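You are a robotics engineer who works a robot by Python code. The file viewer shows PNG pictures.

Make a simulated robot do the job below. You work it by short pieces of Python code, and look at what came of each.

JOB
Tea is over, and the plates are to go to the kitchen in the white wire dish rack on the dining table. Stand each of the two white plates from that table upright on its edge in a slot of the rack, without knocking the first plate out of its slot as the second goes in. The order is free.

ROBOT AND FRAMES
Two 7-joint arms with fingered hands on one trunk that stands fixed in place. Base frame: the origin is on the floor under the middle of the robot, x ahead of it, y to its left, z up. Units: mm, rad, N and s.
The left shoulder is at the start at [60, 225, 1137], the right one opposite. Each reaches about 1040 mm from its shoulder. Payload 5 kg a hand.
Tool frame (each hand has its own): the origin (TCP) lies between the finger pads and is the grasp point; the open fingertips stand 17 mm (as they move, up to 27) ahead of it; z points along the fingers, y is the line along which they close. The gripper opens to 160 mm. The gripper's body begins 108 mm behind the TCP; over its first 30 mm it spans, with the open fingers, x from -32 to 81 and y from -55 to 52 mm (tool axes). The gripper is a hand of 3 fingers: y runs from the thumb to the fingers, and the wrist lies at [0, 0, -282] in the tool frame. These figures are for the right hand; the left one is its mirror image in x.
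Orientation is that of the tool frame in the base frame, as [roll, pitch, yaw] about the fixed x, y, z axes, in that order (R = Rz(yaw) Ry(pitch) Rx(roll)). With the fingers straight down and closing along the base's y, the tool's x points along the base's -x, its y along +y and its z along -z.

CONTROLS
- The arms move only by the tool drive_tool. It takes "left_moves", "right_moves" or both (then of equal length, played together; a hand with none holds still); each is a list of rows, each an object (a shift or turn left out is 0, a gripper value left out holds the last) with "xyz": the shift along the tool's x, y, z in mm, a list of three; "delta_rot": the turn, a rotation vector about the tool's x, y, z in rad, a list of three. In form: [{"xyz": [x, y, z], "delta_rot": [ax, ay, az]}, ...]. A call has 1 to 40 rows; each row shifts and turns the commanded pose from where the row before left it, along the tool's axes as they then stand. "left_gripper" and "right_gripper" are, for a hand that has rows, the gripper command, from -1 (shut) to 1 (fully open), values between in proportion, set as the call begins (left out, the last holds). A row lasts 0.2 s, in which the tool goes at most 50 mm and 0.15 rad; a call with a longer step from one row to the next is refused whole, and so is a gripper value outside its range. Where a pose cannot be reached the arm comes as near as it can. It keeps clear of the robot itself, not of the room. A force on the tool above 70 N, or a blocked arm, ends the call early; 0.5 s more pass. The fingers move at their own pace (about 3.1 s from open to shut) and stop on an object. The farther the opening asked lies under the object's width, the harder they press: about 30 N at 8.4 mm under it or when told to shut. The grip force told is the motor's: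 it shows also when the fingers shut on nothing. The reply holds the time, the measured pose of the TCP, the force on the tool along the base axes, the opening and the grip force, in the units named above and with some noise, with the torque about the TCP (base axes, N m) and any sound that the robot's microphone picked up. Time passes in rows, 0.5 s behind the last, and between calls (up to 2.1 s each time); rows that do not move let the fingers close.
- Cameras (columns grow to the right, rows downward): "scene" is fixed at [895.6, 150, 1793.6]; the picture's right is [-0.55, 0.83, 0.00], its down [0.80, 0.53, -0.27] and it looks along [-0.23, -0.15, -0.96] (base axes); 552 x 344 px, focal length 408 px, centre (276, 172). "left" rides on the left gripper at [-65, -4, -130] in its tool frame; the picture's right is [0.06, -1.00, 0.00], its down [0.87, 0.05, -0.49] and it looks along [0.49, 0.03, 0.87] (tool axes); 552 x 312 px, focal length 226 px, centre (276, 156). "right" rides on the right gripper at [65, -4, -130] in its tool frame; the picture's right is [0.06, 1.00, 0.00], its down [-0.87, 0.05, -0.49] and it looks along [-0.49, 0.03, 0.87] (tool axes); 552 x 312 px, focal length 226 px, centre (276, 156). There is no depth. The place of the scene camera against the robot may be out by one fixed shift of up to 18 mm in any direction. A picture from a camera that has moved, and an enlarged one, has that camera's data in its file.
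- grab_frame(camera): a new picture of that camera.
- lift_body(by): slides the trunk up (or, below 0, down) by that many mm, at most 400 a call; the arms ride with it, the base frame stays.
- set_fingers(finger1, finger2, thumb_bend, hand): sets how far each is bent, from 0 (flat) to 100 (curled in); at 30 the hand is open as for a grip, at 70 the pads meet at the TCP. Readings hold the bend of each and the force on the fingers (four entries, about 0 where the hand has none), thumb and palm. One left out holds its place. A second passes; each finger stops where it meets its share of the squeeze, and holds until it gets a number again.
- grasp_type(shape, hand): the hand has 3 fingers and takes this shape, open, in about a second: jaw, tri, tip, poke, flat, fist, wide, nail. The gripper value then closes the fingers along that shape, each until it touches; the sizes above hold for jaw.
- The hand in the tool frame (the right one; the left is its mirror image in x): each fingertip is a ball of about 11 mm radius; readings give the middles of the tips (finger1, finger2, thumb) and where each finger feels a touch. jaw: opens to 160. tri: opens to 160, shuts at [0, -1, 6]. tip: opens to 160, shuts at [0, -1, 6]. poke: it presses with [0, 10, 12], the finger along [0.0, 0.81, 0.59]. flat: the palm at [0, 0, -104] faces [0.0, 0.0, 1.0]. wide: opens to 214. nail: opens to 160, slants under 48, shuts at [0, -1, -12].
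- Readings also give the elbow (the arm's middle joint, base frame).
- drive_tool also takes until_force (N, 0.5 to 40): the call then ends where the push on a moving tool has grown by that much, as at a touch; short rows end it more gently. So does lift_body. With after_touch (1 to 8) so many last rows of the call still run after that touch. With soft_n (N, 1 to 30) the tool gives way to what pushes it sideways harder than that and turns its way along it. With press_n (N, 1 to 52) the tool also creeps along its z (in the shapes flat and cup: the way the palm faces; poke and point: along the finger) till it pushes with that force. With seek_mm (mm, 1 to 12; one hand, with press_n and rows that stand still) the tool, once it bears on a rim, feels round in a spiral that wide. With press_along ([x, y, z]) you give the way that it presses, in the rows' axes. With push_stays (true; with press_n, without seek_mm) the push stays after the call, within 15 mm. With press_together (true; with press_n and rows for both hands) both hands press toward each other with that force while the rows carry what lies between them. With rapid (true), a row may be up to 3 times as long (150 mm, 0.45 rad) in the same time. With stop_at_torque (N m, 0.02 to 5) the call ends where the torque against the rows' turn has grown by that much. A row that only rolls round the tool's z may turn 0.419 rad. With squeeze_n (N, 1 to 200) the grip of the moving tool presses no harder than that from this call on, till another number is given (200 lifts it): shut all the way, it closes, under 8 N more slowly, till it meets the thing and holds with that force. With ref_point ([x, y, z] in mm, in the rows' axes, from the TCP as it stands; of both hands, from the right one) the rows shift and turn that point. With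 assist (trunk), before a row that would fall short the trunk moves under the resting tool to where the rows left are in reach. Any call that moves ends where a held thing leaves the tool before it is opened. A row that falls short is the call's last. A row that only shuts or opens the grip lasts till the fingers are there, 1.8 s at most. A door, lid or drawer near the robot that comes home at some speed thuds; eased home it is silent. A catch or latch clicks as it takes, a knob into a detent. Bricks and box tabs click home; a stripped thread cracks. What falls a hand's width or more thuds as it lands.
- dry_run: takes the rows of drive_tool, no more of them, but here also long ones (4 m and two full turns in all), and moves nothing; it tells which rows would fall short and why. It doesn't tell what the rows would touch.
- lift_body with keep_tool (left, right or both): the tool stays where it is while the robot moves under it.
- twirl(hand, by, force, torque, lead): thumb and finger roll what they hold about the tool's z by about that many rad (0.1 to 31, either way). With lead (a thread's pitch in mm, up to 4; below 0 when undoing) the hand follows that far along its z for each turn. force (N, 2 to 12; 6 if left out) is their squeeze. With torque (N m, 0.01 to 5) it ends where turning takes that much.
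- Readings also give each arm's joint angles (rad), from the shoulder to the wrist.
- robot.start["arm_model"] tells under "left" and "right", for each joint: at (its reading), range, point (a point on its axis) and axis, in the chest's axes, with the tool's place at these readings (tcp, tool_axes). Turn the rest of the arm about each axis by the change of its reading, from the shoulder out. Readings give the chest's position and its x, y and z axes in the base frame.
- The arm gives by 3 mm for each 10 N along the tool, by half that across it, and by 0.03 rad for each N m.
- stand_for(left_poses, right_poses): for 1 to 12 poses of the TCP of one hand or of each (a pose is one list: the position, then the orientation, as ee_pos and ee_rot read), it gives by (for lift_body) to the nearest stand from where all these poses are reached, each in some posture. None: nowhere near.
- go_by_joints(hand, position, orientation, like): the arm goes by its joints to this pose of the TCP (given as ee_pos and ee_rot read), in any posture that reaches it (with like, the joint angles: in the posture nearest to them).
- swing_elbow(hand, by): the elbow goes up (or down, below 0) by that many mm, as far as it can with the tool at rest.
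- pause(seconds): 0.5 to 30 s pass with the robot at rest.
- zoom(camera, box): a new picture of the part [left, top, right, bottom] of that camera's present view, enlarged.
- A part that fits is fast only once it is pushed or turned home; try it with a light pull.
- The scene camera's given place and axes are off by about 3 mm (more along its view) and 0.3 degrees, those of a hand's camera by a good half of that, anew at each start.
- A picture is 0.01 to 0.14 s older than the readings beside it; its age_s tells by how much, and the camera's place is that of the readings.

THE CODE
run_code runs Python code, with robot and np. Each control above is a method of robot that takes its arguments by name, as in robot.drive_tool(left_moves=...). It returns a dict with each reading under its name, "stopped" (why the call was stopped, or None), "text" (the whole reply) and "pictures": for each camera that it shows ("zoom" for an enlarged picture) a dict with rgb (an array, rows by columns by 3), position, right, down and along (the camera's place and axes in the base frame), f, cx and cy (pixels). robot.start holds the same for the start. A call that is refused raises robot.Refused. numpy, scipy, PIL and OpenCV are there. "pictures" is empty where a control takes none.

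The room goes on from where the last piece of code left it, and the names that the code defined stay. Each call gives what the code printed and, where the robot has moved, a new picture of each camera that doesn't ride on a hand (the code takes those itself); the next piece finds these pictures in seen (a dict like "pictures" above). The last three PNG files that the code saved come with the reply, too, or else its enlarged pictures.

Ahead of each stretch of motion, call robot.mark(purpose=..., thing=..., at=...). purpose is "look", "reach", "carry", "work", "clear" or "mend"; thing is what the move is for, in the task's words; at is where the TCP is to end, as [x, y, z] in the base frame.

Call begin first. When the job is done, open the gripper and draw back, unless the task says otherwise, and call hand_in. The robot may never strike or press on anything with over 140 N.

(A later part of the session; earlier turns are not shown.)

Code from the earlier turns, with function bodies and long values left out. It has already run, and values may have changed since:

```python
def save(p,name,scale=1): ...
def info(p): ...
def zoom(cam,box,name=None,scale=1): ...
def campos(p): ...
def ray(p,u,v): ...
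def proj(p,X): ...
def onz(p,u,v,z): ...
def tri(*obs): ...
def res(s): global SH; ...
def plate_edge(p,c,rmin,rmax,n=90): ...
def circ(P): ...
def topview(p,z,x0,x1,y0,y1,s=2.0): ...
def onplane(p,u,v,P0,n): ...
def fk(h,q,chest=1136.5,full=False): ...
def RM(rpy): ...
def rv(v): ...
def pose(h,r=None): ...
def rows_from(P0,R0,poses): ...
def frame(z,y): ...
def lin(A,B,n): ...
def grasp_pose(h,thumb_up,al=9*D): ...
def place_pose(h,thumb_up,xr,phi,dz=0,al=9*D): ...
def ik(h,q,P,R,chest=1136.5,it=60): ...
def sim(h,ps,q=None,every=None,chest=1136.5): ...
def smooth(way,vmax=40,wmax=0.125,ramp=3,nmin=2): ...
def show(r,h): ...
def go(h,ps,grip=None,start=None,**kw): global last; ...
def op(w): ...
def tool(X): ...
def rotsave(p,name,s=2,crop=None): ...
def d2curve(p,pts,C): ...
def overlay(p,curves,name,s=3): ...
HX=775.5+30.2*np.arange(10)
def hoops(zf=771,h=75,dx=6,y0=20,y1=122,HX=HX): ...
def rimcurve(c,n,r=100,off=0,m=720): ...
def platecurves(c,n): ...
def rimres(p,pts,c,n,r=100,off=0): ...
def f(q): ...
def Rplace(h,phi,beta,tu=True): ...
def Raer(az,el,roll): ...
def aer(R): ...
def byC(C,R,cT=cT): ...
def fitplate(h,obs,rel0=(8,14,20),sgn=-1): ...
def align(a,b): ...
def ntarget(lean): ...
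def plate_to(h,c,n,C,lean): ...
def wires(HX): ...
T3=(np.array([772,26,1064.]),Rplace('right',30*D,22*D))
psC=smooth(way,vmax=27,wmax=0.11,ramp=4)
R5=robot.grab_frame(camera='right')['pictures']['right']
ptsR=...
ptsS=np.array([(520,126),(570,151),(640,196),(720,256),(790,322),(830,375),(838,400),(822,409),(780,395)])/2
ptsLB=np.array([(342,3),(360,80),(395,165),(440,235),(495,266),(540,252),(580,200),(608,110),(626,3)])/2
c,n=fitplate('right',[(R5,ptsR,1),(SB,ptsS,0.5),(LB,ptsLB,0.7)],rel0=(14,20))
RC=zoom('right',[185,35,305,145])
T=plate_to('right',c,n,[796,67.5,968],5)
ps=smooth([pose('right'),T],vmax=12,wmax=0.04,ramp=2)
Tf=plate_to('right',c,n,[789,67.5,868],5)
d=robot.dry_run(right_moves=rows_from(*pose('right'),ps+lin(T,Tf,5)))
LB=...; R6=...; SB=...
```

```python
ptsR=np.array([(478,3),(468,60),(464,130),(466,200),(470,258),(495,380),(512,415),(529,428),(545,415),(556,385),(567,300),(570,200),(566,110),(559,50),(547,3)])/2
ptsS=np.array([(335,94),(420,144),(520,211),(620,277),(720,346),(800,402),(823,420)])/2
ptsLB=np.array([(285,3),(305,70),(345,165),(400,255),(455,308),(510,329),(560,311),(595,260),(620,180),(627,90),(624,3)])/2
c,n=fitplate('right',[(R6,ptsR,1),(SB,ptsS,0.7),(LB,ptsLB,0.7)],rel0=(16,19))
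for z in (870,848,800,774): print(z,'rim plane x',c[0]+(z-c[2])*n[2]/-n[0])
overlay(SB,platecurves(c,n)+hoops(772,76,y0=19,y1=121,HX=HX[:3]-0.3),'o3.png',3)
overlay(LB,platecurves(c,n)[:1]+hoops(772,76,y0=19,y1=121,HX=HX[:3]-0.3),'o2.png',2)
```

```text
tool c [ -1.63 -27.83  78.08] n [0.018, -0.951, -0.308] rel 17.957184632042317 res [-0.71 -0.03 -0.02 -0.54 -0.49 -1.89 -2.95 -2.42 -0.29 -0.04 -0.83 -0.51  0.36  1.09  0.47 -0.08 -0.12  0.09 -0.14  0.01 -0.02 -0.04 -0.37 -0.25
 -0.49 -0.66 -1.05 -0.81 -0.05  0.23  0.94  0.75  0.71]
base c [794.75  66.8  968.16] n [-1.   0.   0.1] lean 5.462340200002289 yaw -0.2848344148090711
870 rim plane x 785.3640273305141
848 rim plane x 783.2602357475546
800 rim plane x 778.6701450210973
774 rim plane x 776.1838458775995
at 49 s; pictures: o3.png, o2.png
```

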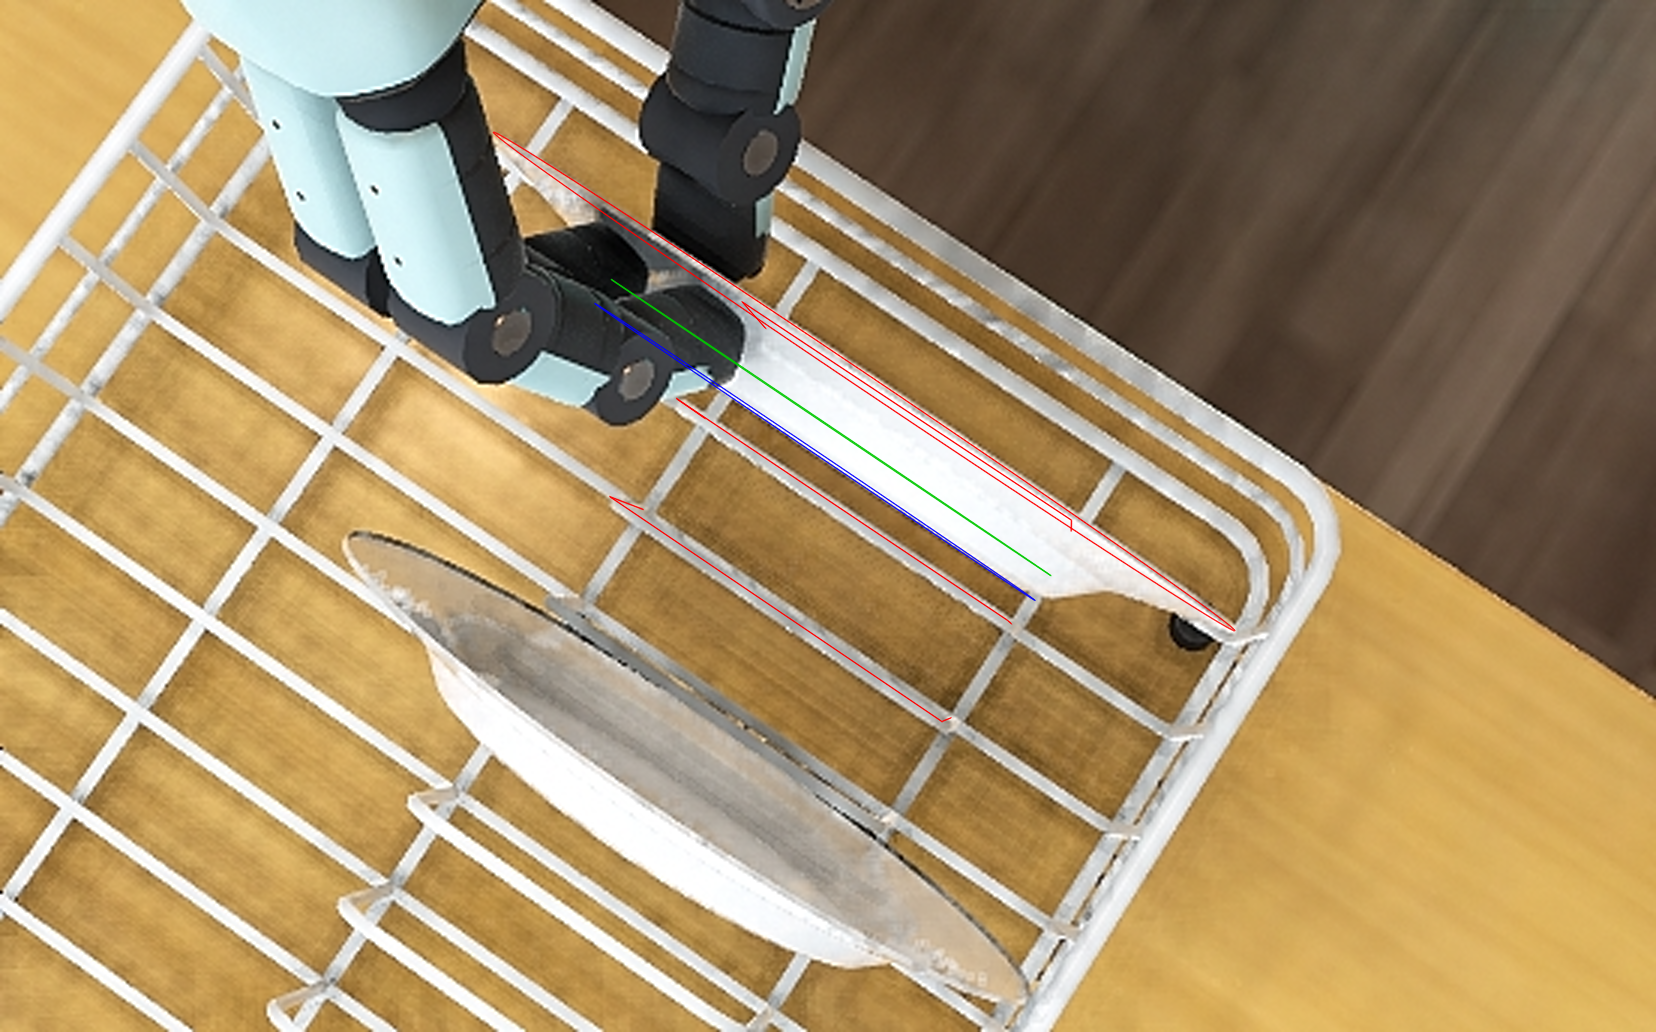

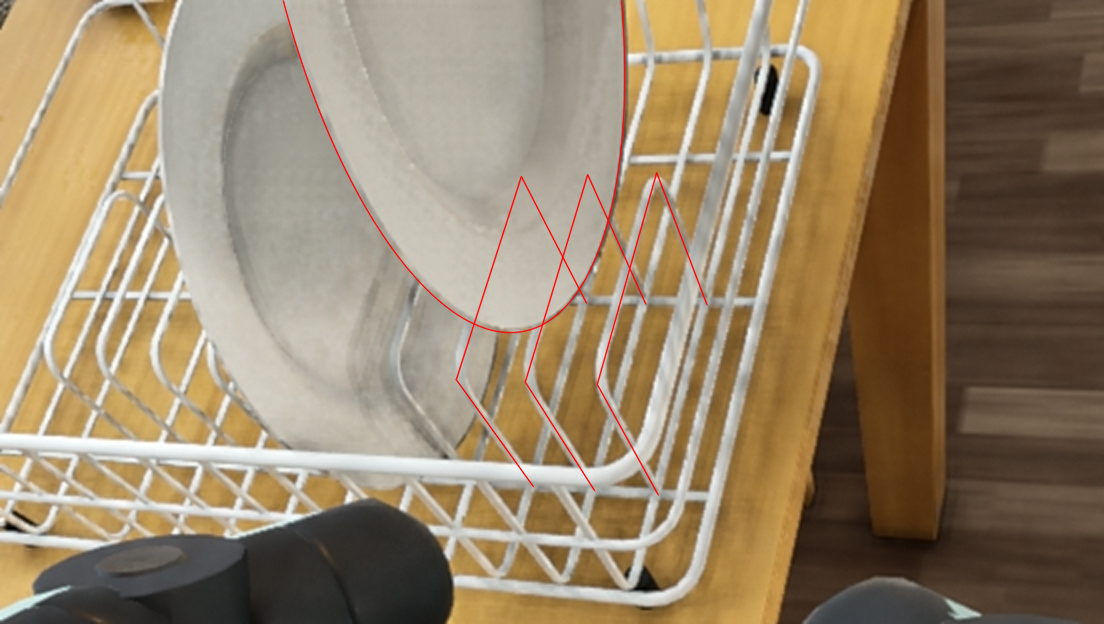

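```python
Pc,Rc=pose('right');cT=Rc.T@(c-Pc);nT=Rc.T@n
W1=plate_to('right',c,n,[798.5,68,951],5.2);W2=plate_to('right',c,n,[790.6,68,866],5.2)
ps=lin((Pc,Rc),W1,4)+lin(W1,W2,18)
robot.mark(purpose='carry',thing='right white plate',at=W2[0].tolist())
r=robot.drive_tool(right_moves=rows_from(Pc,Rc,ps),until_force=3);last=r;show(r,'right')
P,R=pose('right');print('plate',P+R@cT,R@nT)
R7=robot.grab_frame(camera='right')['pictures']['right'];save(R7,'r7.png',2)
SB=zoom('scene',[205,185,330,300],'sb.png',2)
LB=zoom('left',[150,0,370,125],'lb.png',2)
```

```text
t 53.5 stopped stopped in row 21 (right hand): the force on the tool changed by as much as was asked; the commanded pose now lies on the row's line, as far along as the tool got
  right_ee_pos [800.5, 27.3, 947.4]
  right_ee_rot [2.928, -0.528, 1.531]
  right_contact_force [0.2, 0.1, -2.5]
  right_wrist_torque [-0.1, -0.04, 0.04]
  right_width 0.7
  right_finger_force 30.2
  right_shape jaw
  right_bend [71.0, 71.0, 71.0]
  right_finger forces [12.0, 14.8, 0.0, 0.0, 26.8, 0.0]
  right_fingertips [[15.0, 9.2, 5.3], [-15.0, 9.0, 5.2], [-0.5, -10.1, 3.7]]
  right_touch [[15.2, 2.3, 5.3], [-14.9, 2.2, 4.8], [0.1, -1.7, 4.4]]
  right_joint angles [0.265, 1.312, 1.098, 1.093, 2.328, -1.18, -2.053]
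  right_elbow [448.0, -317.5, 1190.3]
  right joints allow a turn about the tool's z of [5.411, -1.047]
  chest position [0.1, -0.3, 1135.7]
plate [791.45  67.7  875.56] [-1.   0.   0.1]
at 53 s; pictures: scene, r7.png, sb.png, lb.png
```

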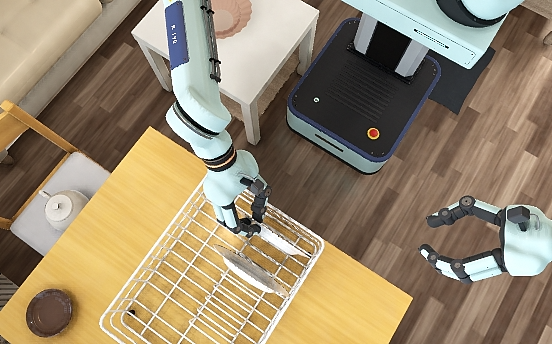

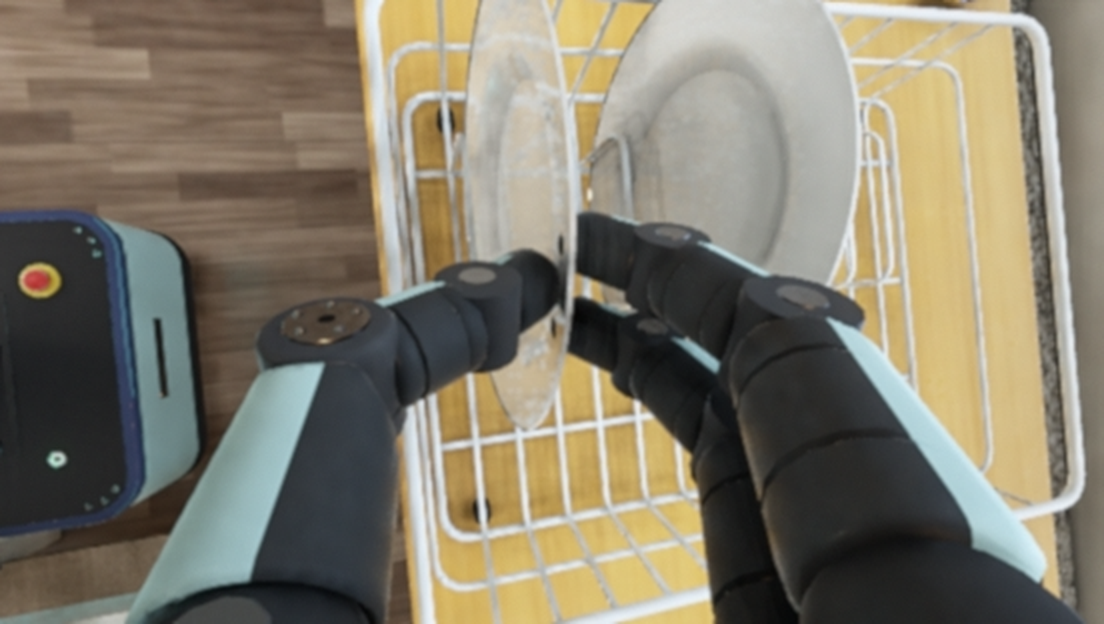

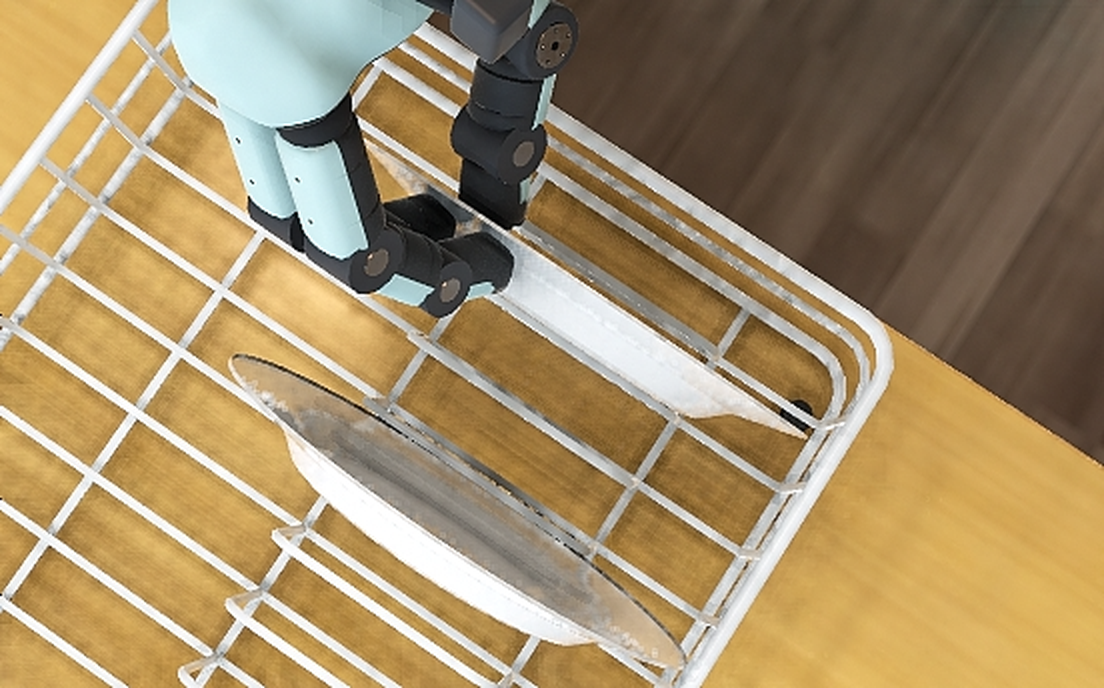

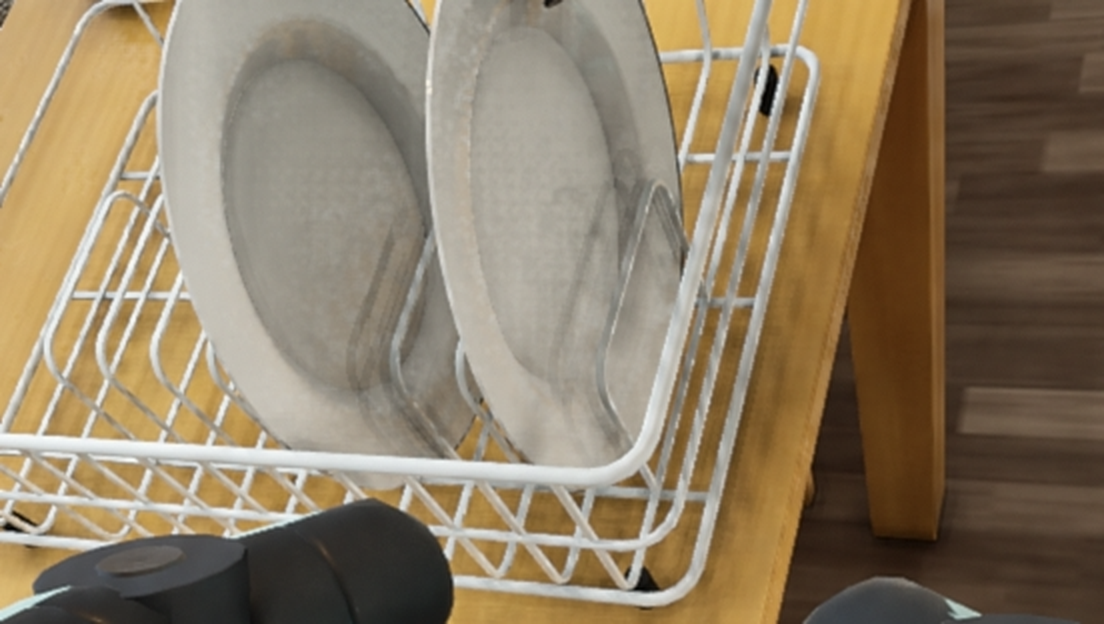

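```python
P,R=pose('right');T=(P+[2.5,0,-1.5],R)
robot.mark(purpose='clear',thing='right white plate',at=T[0].tolist())
r=go('right',[(P+[0.5,0,-1.5],R)]+lin((P+[0.5,0,-1.5],R),T,3),op(36))
R8=robot.grab_frame(camera='right')['pictures']['right'];save(R8,'r8.png',2)
SB=zoom('scene',[205,185,330,300],'sb.png',2)
LB=zoom('left',[150,0,370,125],'lb.png',2)
```

```text
t 54.7 stopped None
  right_ee_pos [802.2, 27.2, 944.4]
  right_ee_rot [2.925, -0.528, 1.54]
  right_contact_force [0.6, -0.3, -0.1]
  right_wrist_torque [-0.01, 0.0, -0.01]
  right_width 28.9
  right_finger_force 0.1
  right_shape jaw
  right_bend [64.0, 63.0, 63.0]
  right_finger forces [0.0, 0.0, 0.0, 0.1, 0.1, 0.0]
  right_fingertips [[15.3, 23.8, 5.7], [-15.3, 24.6, 6.3], [-0.4, -26.5, 3.9]]
  right_joint angles [0.26, 1.323, 1.101, 1.072, 2.334, -1.189, -2.07]
  right_elbow [450.1, -316.3, 1186.4]
  right joints allow a turn about the tool's z of [5.411, -1.047]
  chest position [-0.1, -0.2, 1135.7]
  err [-0.8 -0.1 -1.5] [-0.01 -0.15  0.43]
at 55 s; pictures: scene, r8.png, sb.png, lb.png
```

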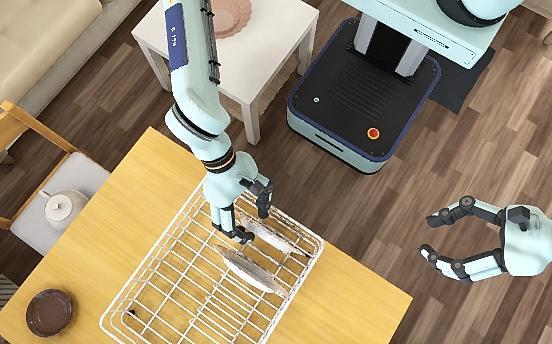

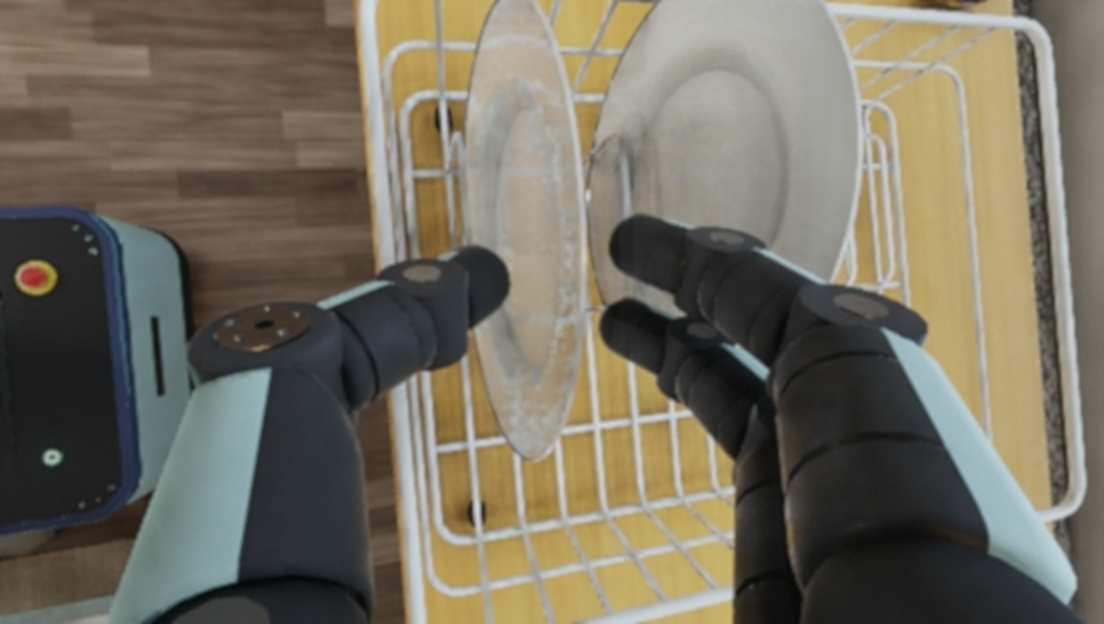

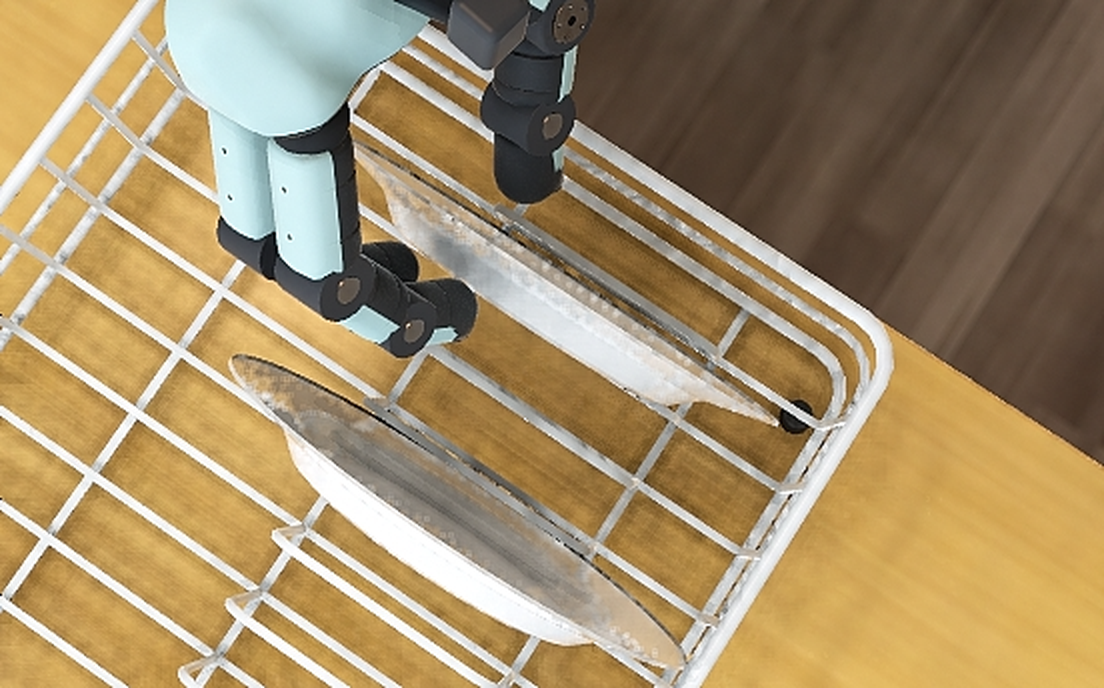

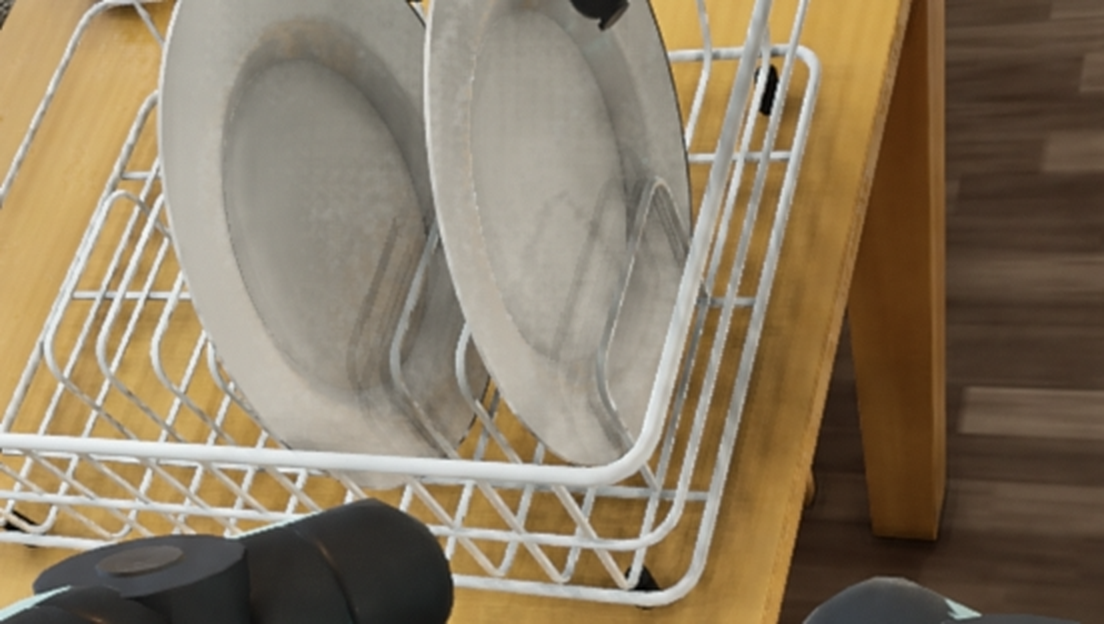

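```python
r=robot.grab_frame(camera='right');R9=r['pictures']['right'];save(R9,'r9.png',2);print(r.get('time_s'),r.get('right_width'))
SB2=zoom('scene',[205,185,330,300],'sb.png',2)
LB2=zoom('left',[150,0,370,125],'lb.png',2)
ptsR=np.array([(496,3),(473,70),(466,130),(467,230),(470,330),(485,400),(510,447),(535,460),(557,440),(575,390),(585,300),(586,200),(578,120),(560,50),(538,3)])/2
c2,n2=fitplate('right',[(R8,ptsR,1)],rel0=(16,19))
```

```text
None None
tool c [-12.36 -24.56  73.85] n [0.048, -0.941, -0.335] rel 19.588734045548733 res [ 0.52  0.03 -0.64 -2.3   0.79  1.23 -0.15 -0.38  0.19  0.52 -0.37  0.16  0.42 -0.44 -0.23]
base c [794.96  55.75 871.31] n [-0.99  0.01  0.13] lean 7.605854346810724 yaw -0.5140316616784201
at 55 s; pictures: r9.png, sb.png, lb.png
```

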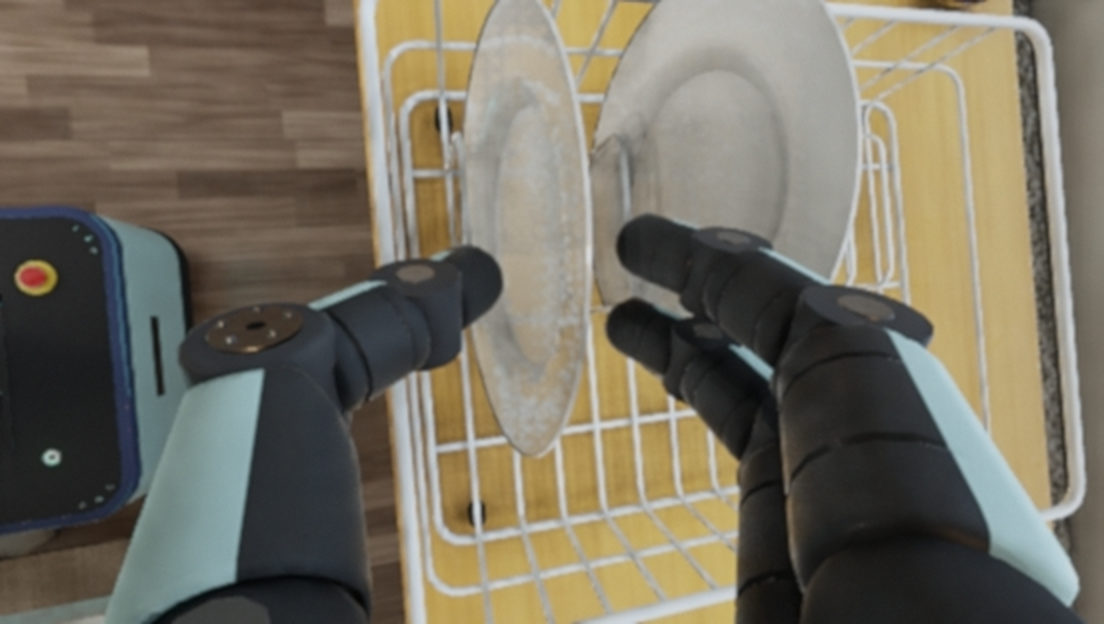

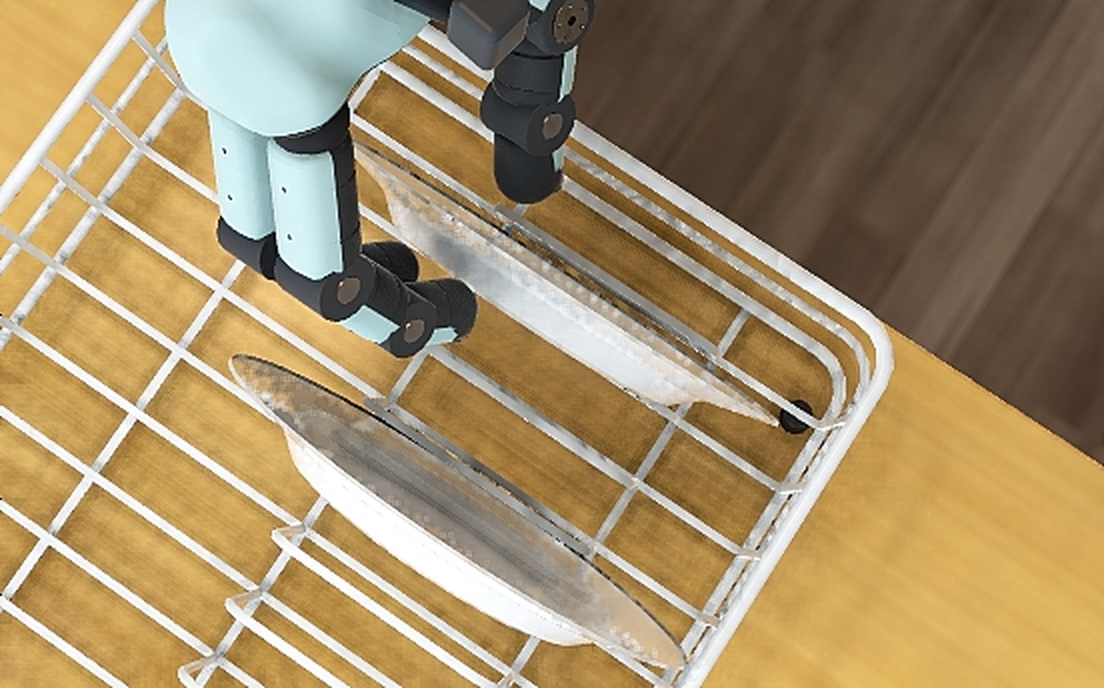

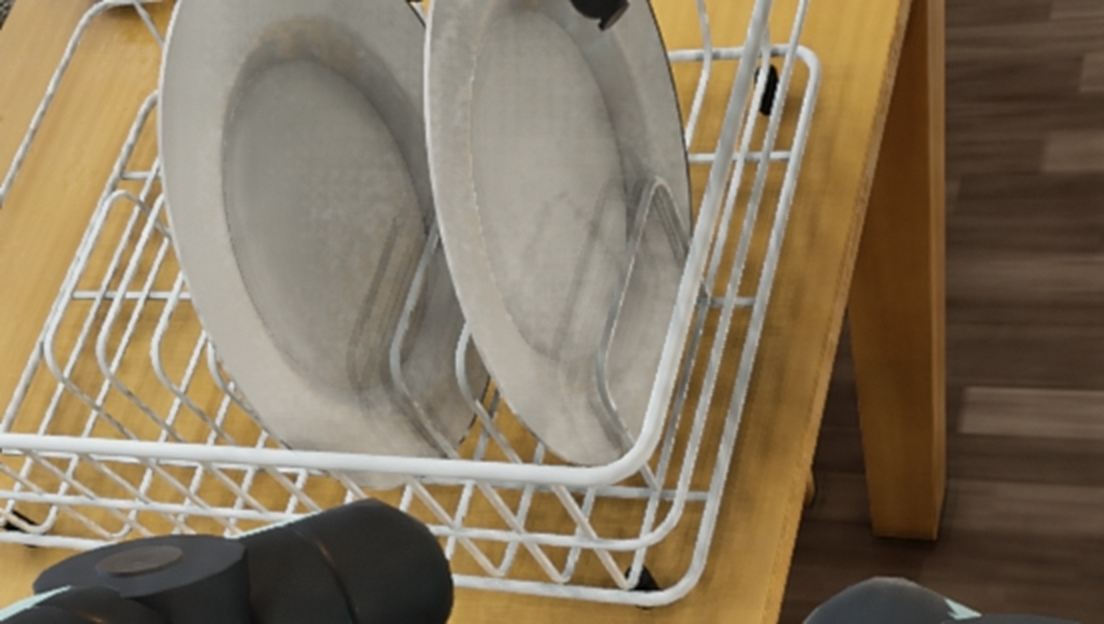

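```python
P,R=pose('right')
way=[(P,R),(P+[6,-24,42],R),(P+[-15,-85,100],R),(np.array([640,-250,1070.]),R)]
ps=smooth(way,vmax=34,wmax=0.1,ramp=4);print(len(ps))
for Pq,Rq in ps[:5]:
    Tt=np.array([Pq+Rq@np.array(t) for t in ([15,30,6],[-15,30,6],[0,-31,4])]);d=Tt-np.array([795,57,873]);ax=d@n2
    print(np.round(ax,1),np.round(np.linalg.norm(d-np.outer(ax,n2),axis=1)))
d=robot.dry_run(right_moves=rows_from(P,R,ps));print(d['text'])
if 'every row is in reach' in d['text']:
    robot.mark(purpose='clear',thing='right white plate',at=ps[-1][0].tolist())
    r=go('right',ps,op(52))
    R10=robot.grab_frame(camera='right')['pictures']['right'];save(R10,'r10.png',2)
    ZE1=zoom('scene',[90,160,340,344],'ze1.png',2)
    LB=zoom('left',[150,0,370,125],'lb.png',2)
```

```text
15
[-28.3 -29.7  29.1] [93. 89. 71.]
[-29.1 -30.6  28.2] [107. 104.  86.]
[-28.5 -29.9  28.9] [129. 126. 108.]
[-23.1 -24.5  34.2] [157. 155. 136.]
[-12.1 -13.6  45.2] [186. 186. 167.]
every row is in reach
right fingertips at the last pose, as now bent (base frame): [[669.0, -237.0, 1078.0], [668.0, -264.0, 1064.0], [612.0, -243.0, 1061.0]]
t 58.5 stopped None
  right_ee_pos [638.2, -250.2, 1070.1]
  right_ee_rot [2.923, -0.528, 1.54]
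  right_contact_force [0.1, 0.7, 0.4]
  right_wrist_torque [0.05, 0.0, 0.0]
  right_width 51.2
  right_finger_force 0.0
  right_shape jaw
  right_bend [57.0, 57.0, 57.0]
  right_finger forces [0.0, 0.0, 0.0, 0.1, 0.0, 0.0]
  right_fingertips [[15.3, 37.3, 6.8], [-14.9, 35.7, 7.3], [-0.5, -37.8, 5.1]]
  right_joint angles [1.03, 0.892, 1.449, 1.672, 2.641, -1.325, -2.185]
  right_elbow [255.3, -546.9, 1283.5]
  right joints allow a turn about the tool's z of [5.411, -1.92]
  chest position [-0.1, -0.3, 1135.7]
  err [-1.8 -0.2  0.1] [-0.   -0.1  -0.06]
at 58 s; pictures: scene, r10.png, ze1.png, lb.png
```

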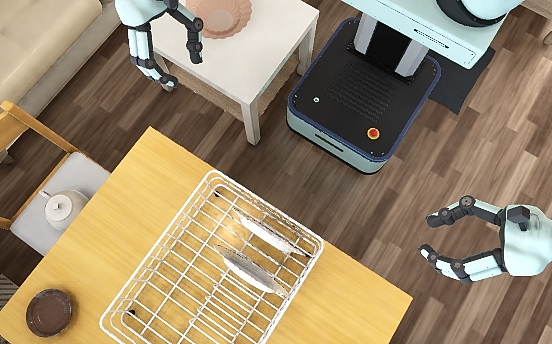

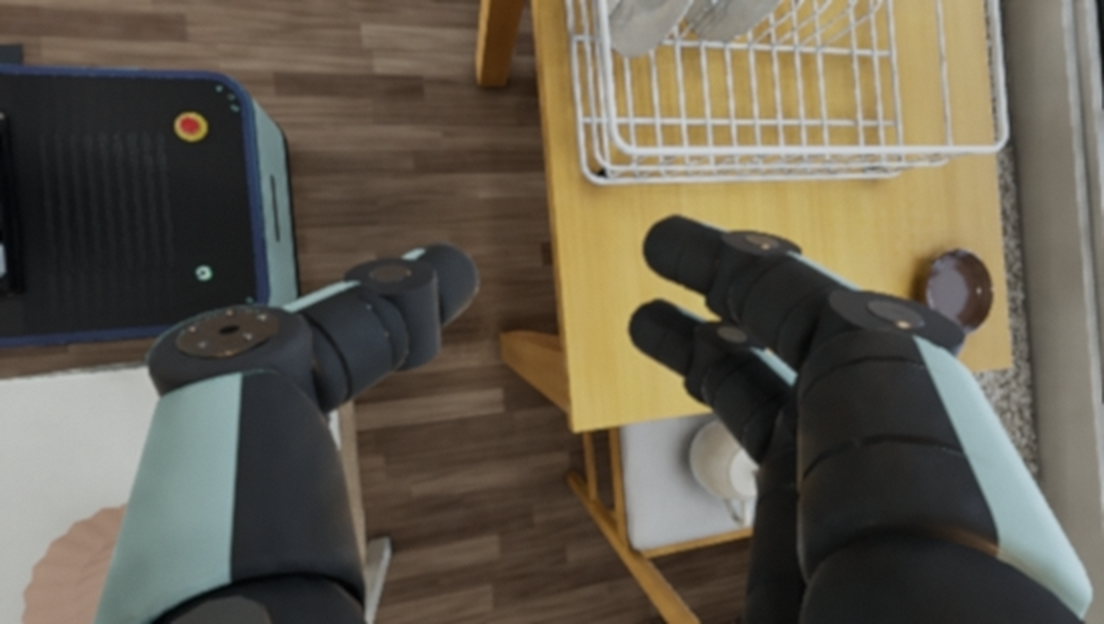

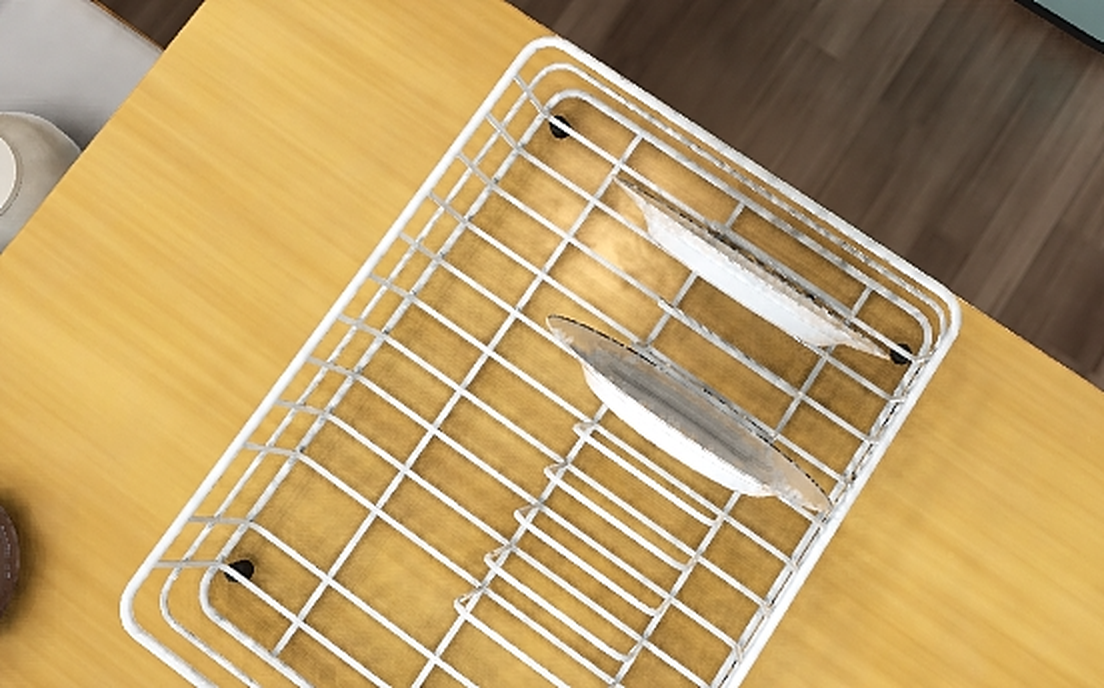

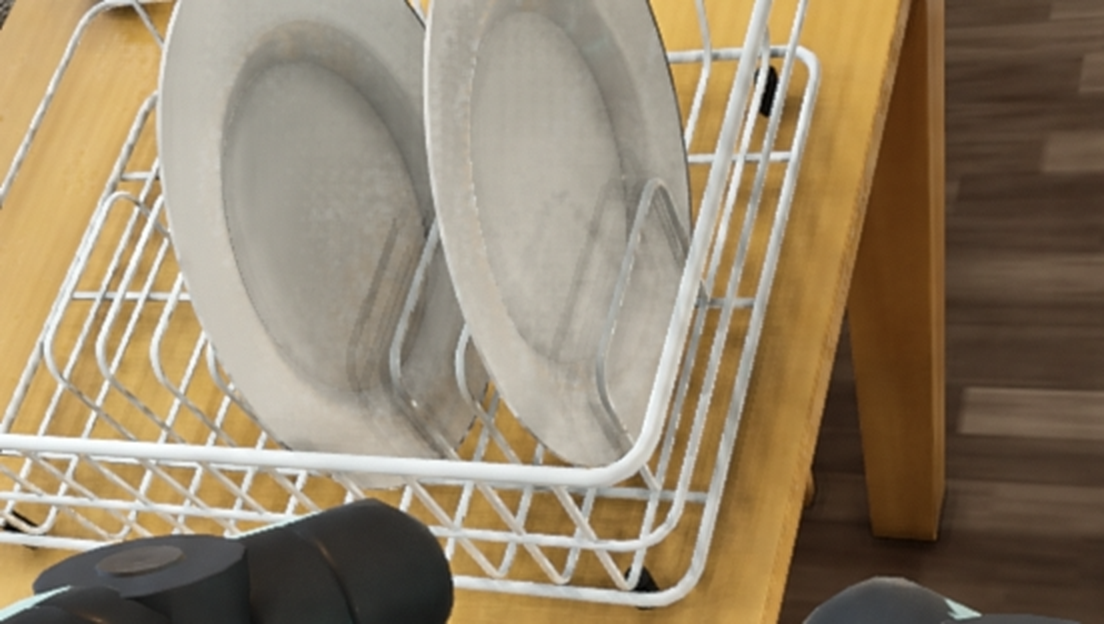

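Request:
hand_in()

```text
Handed in.
```

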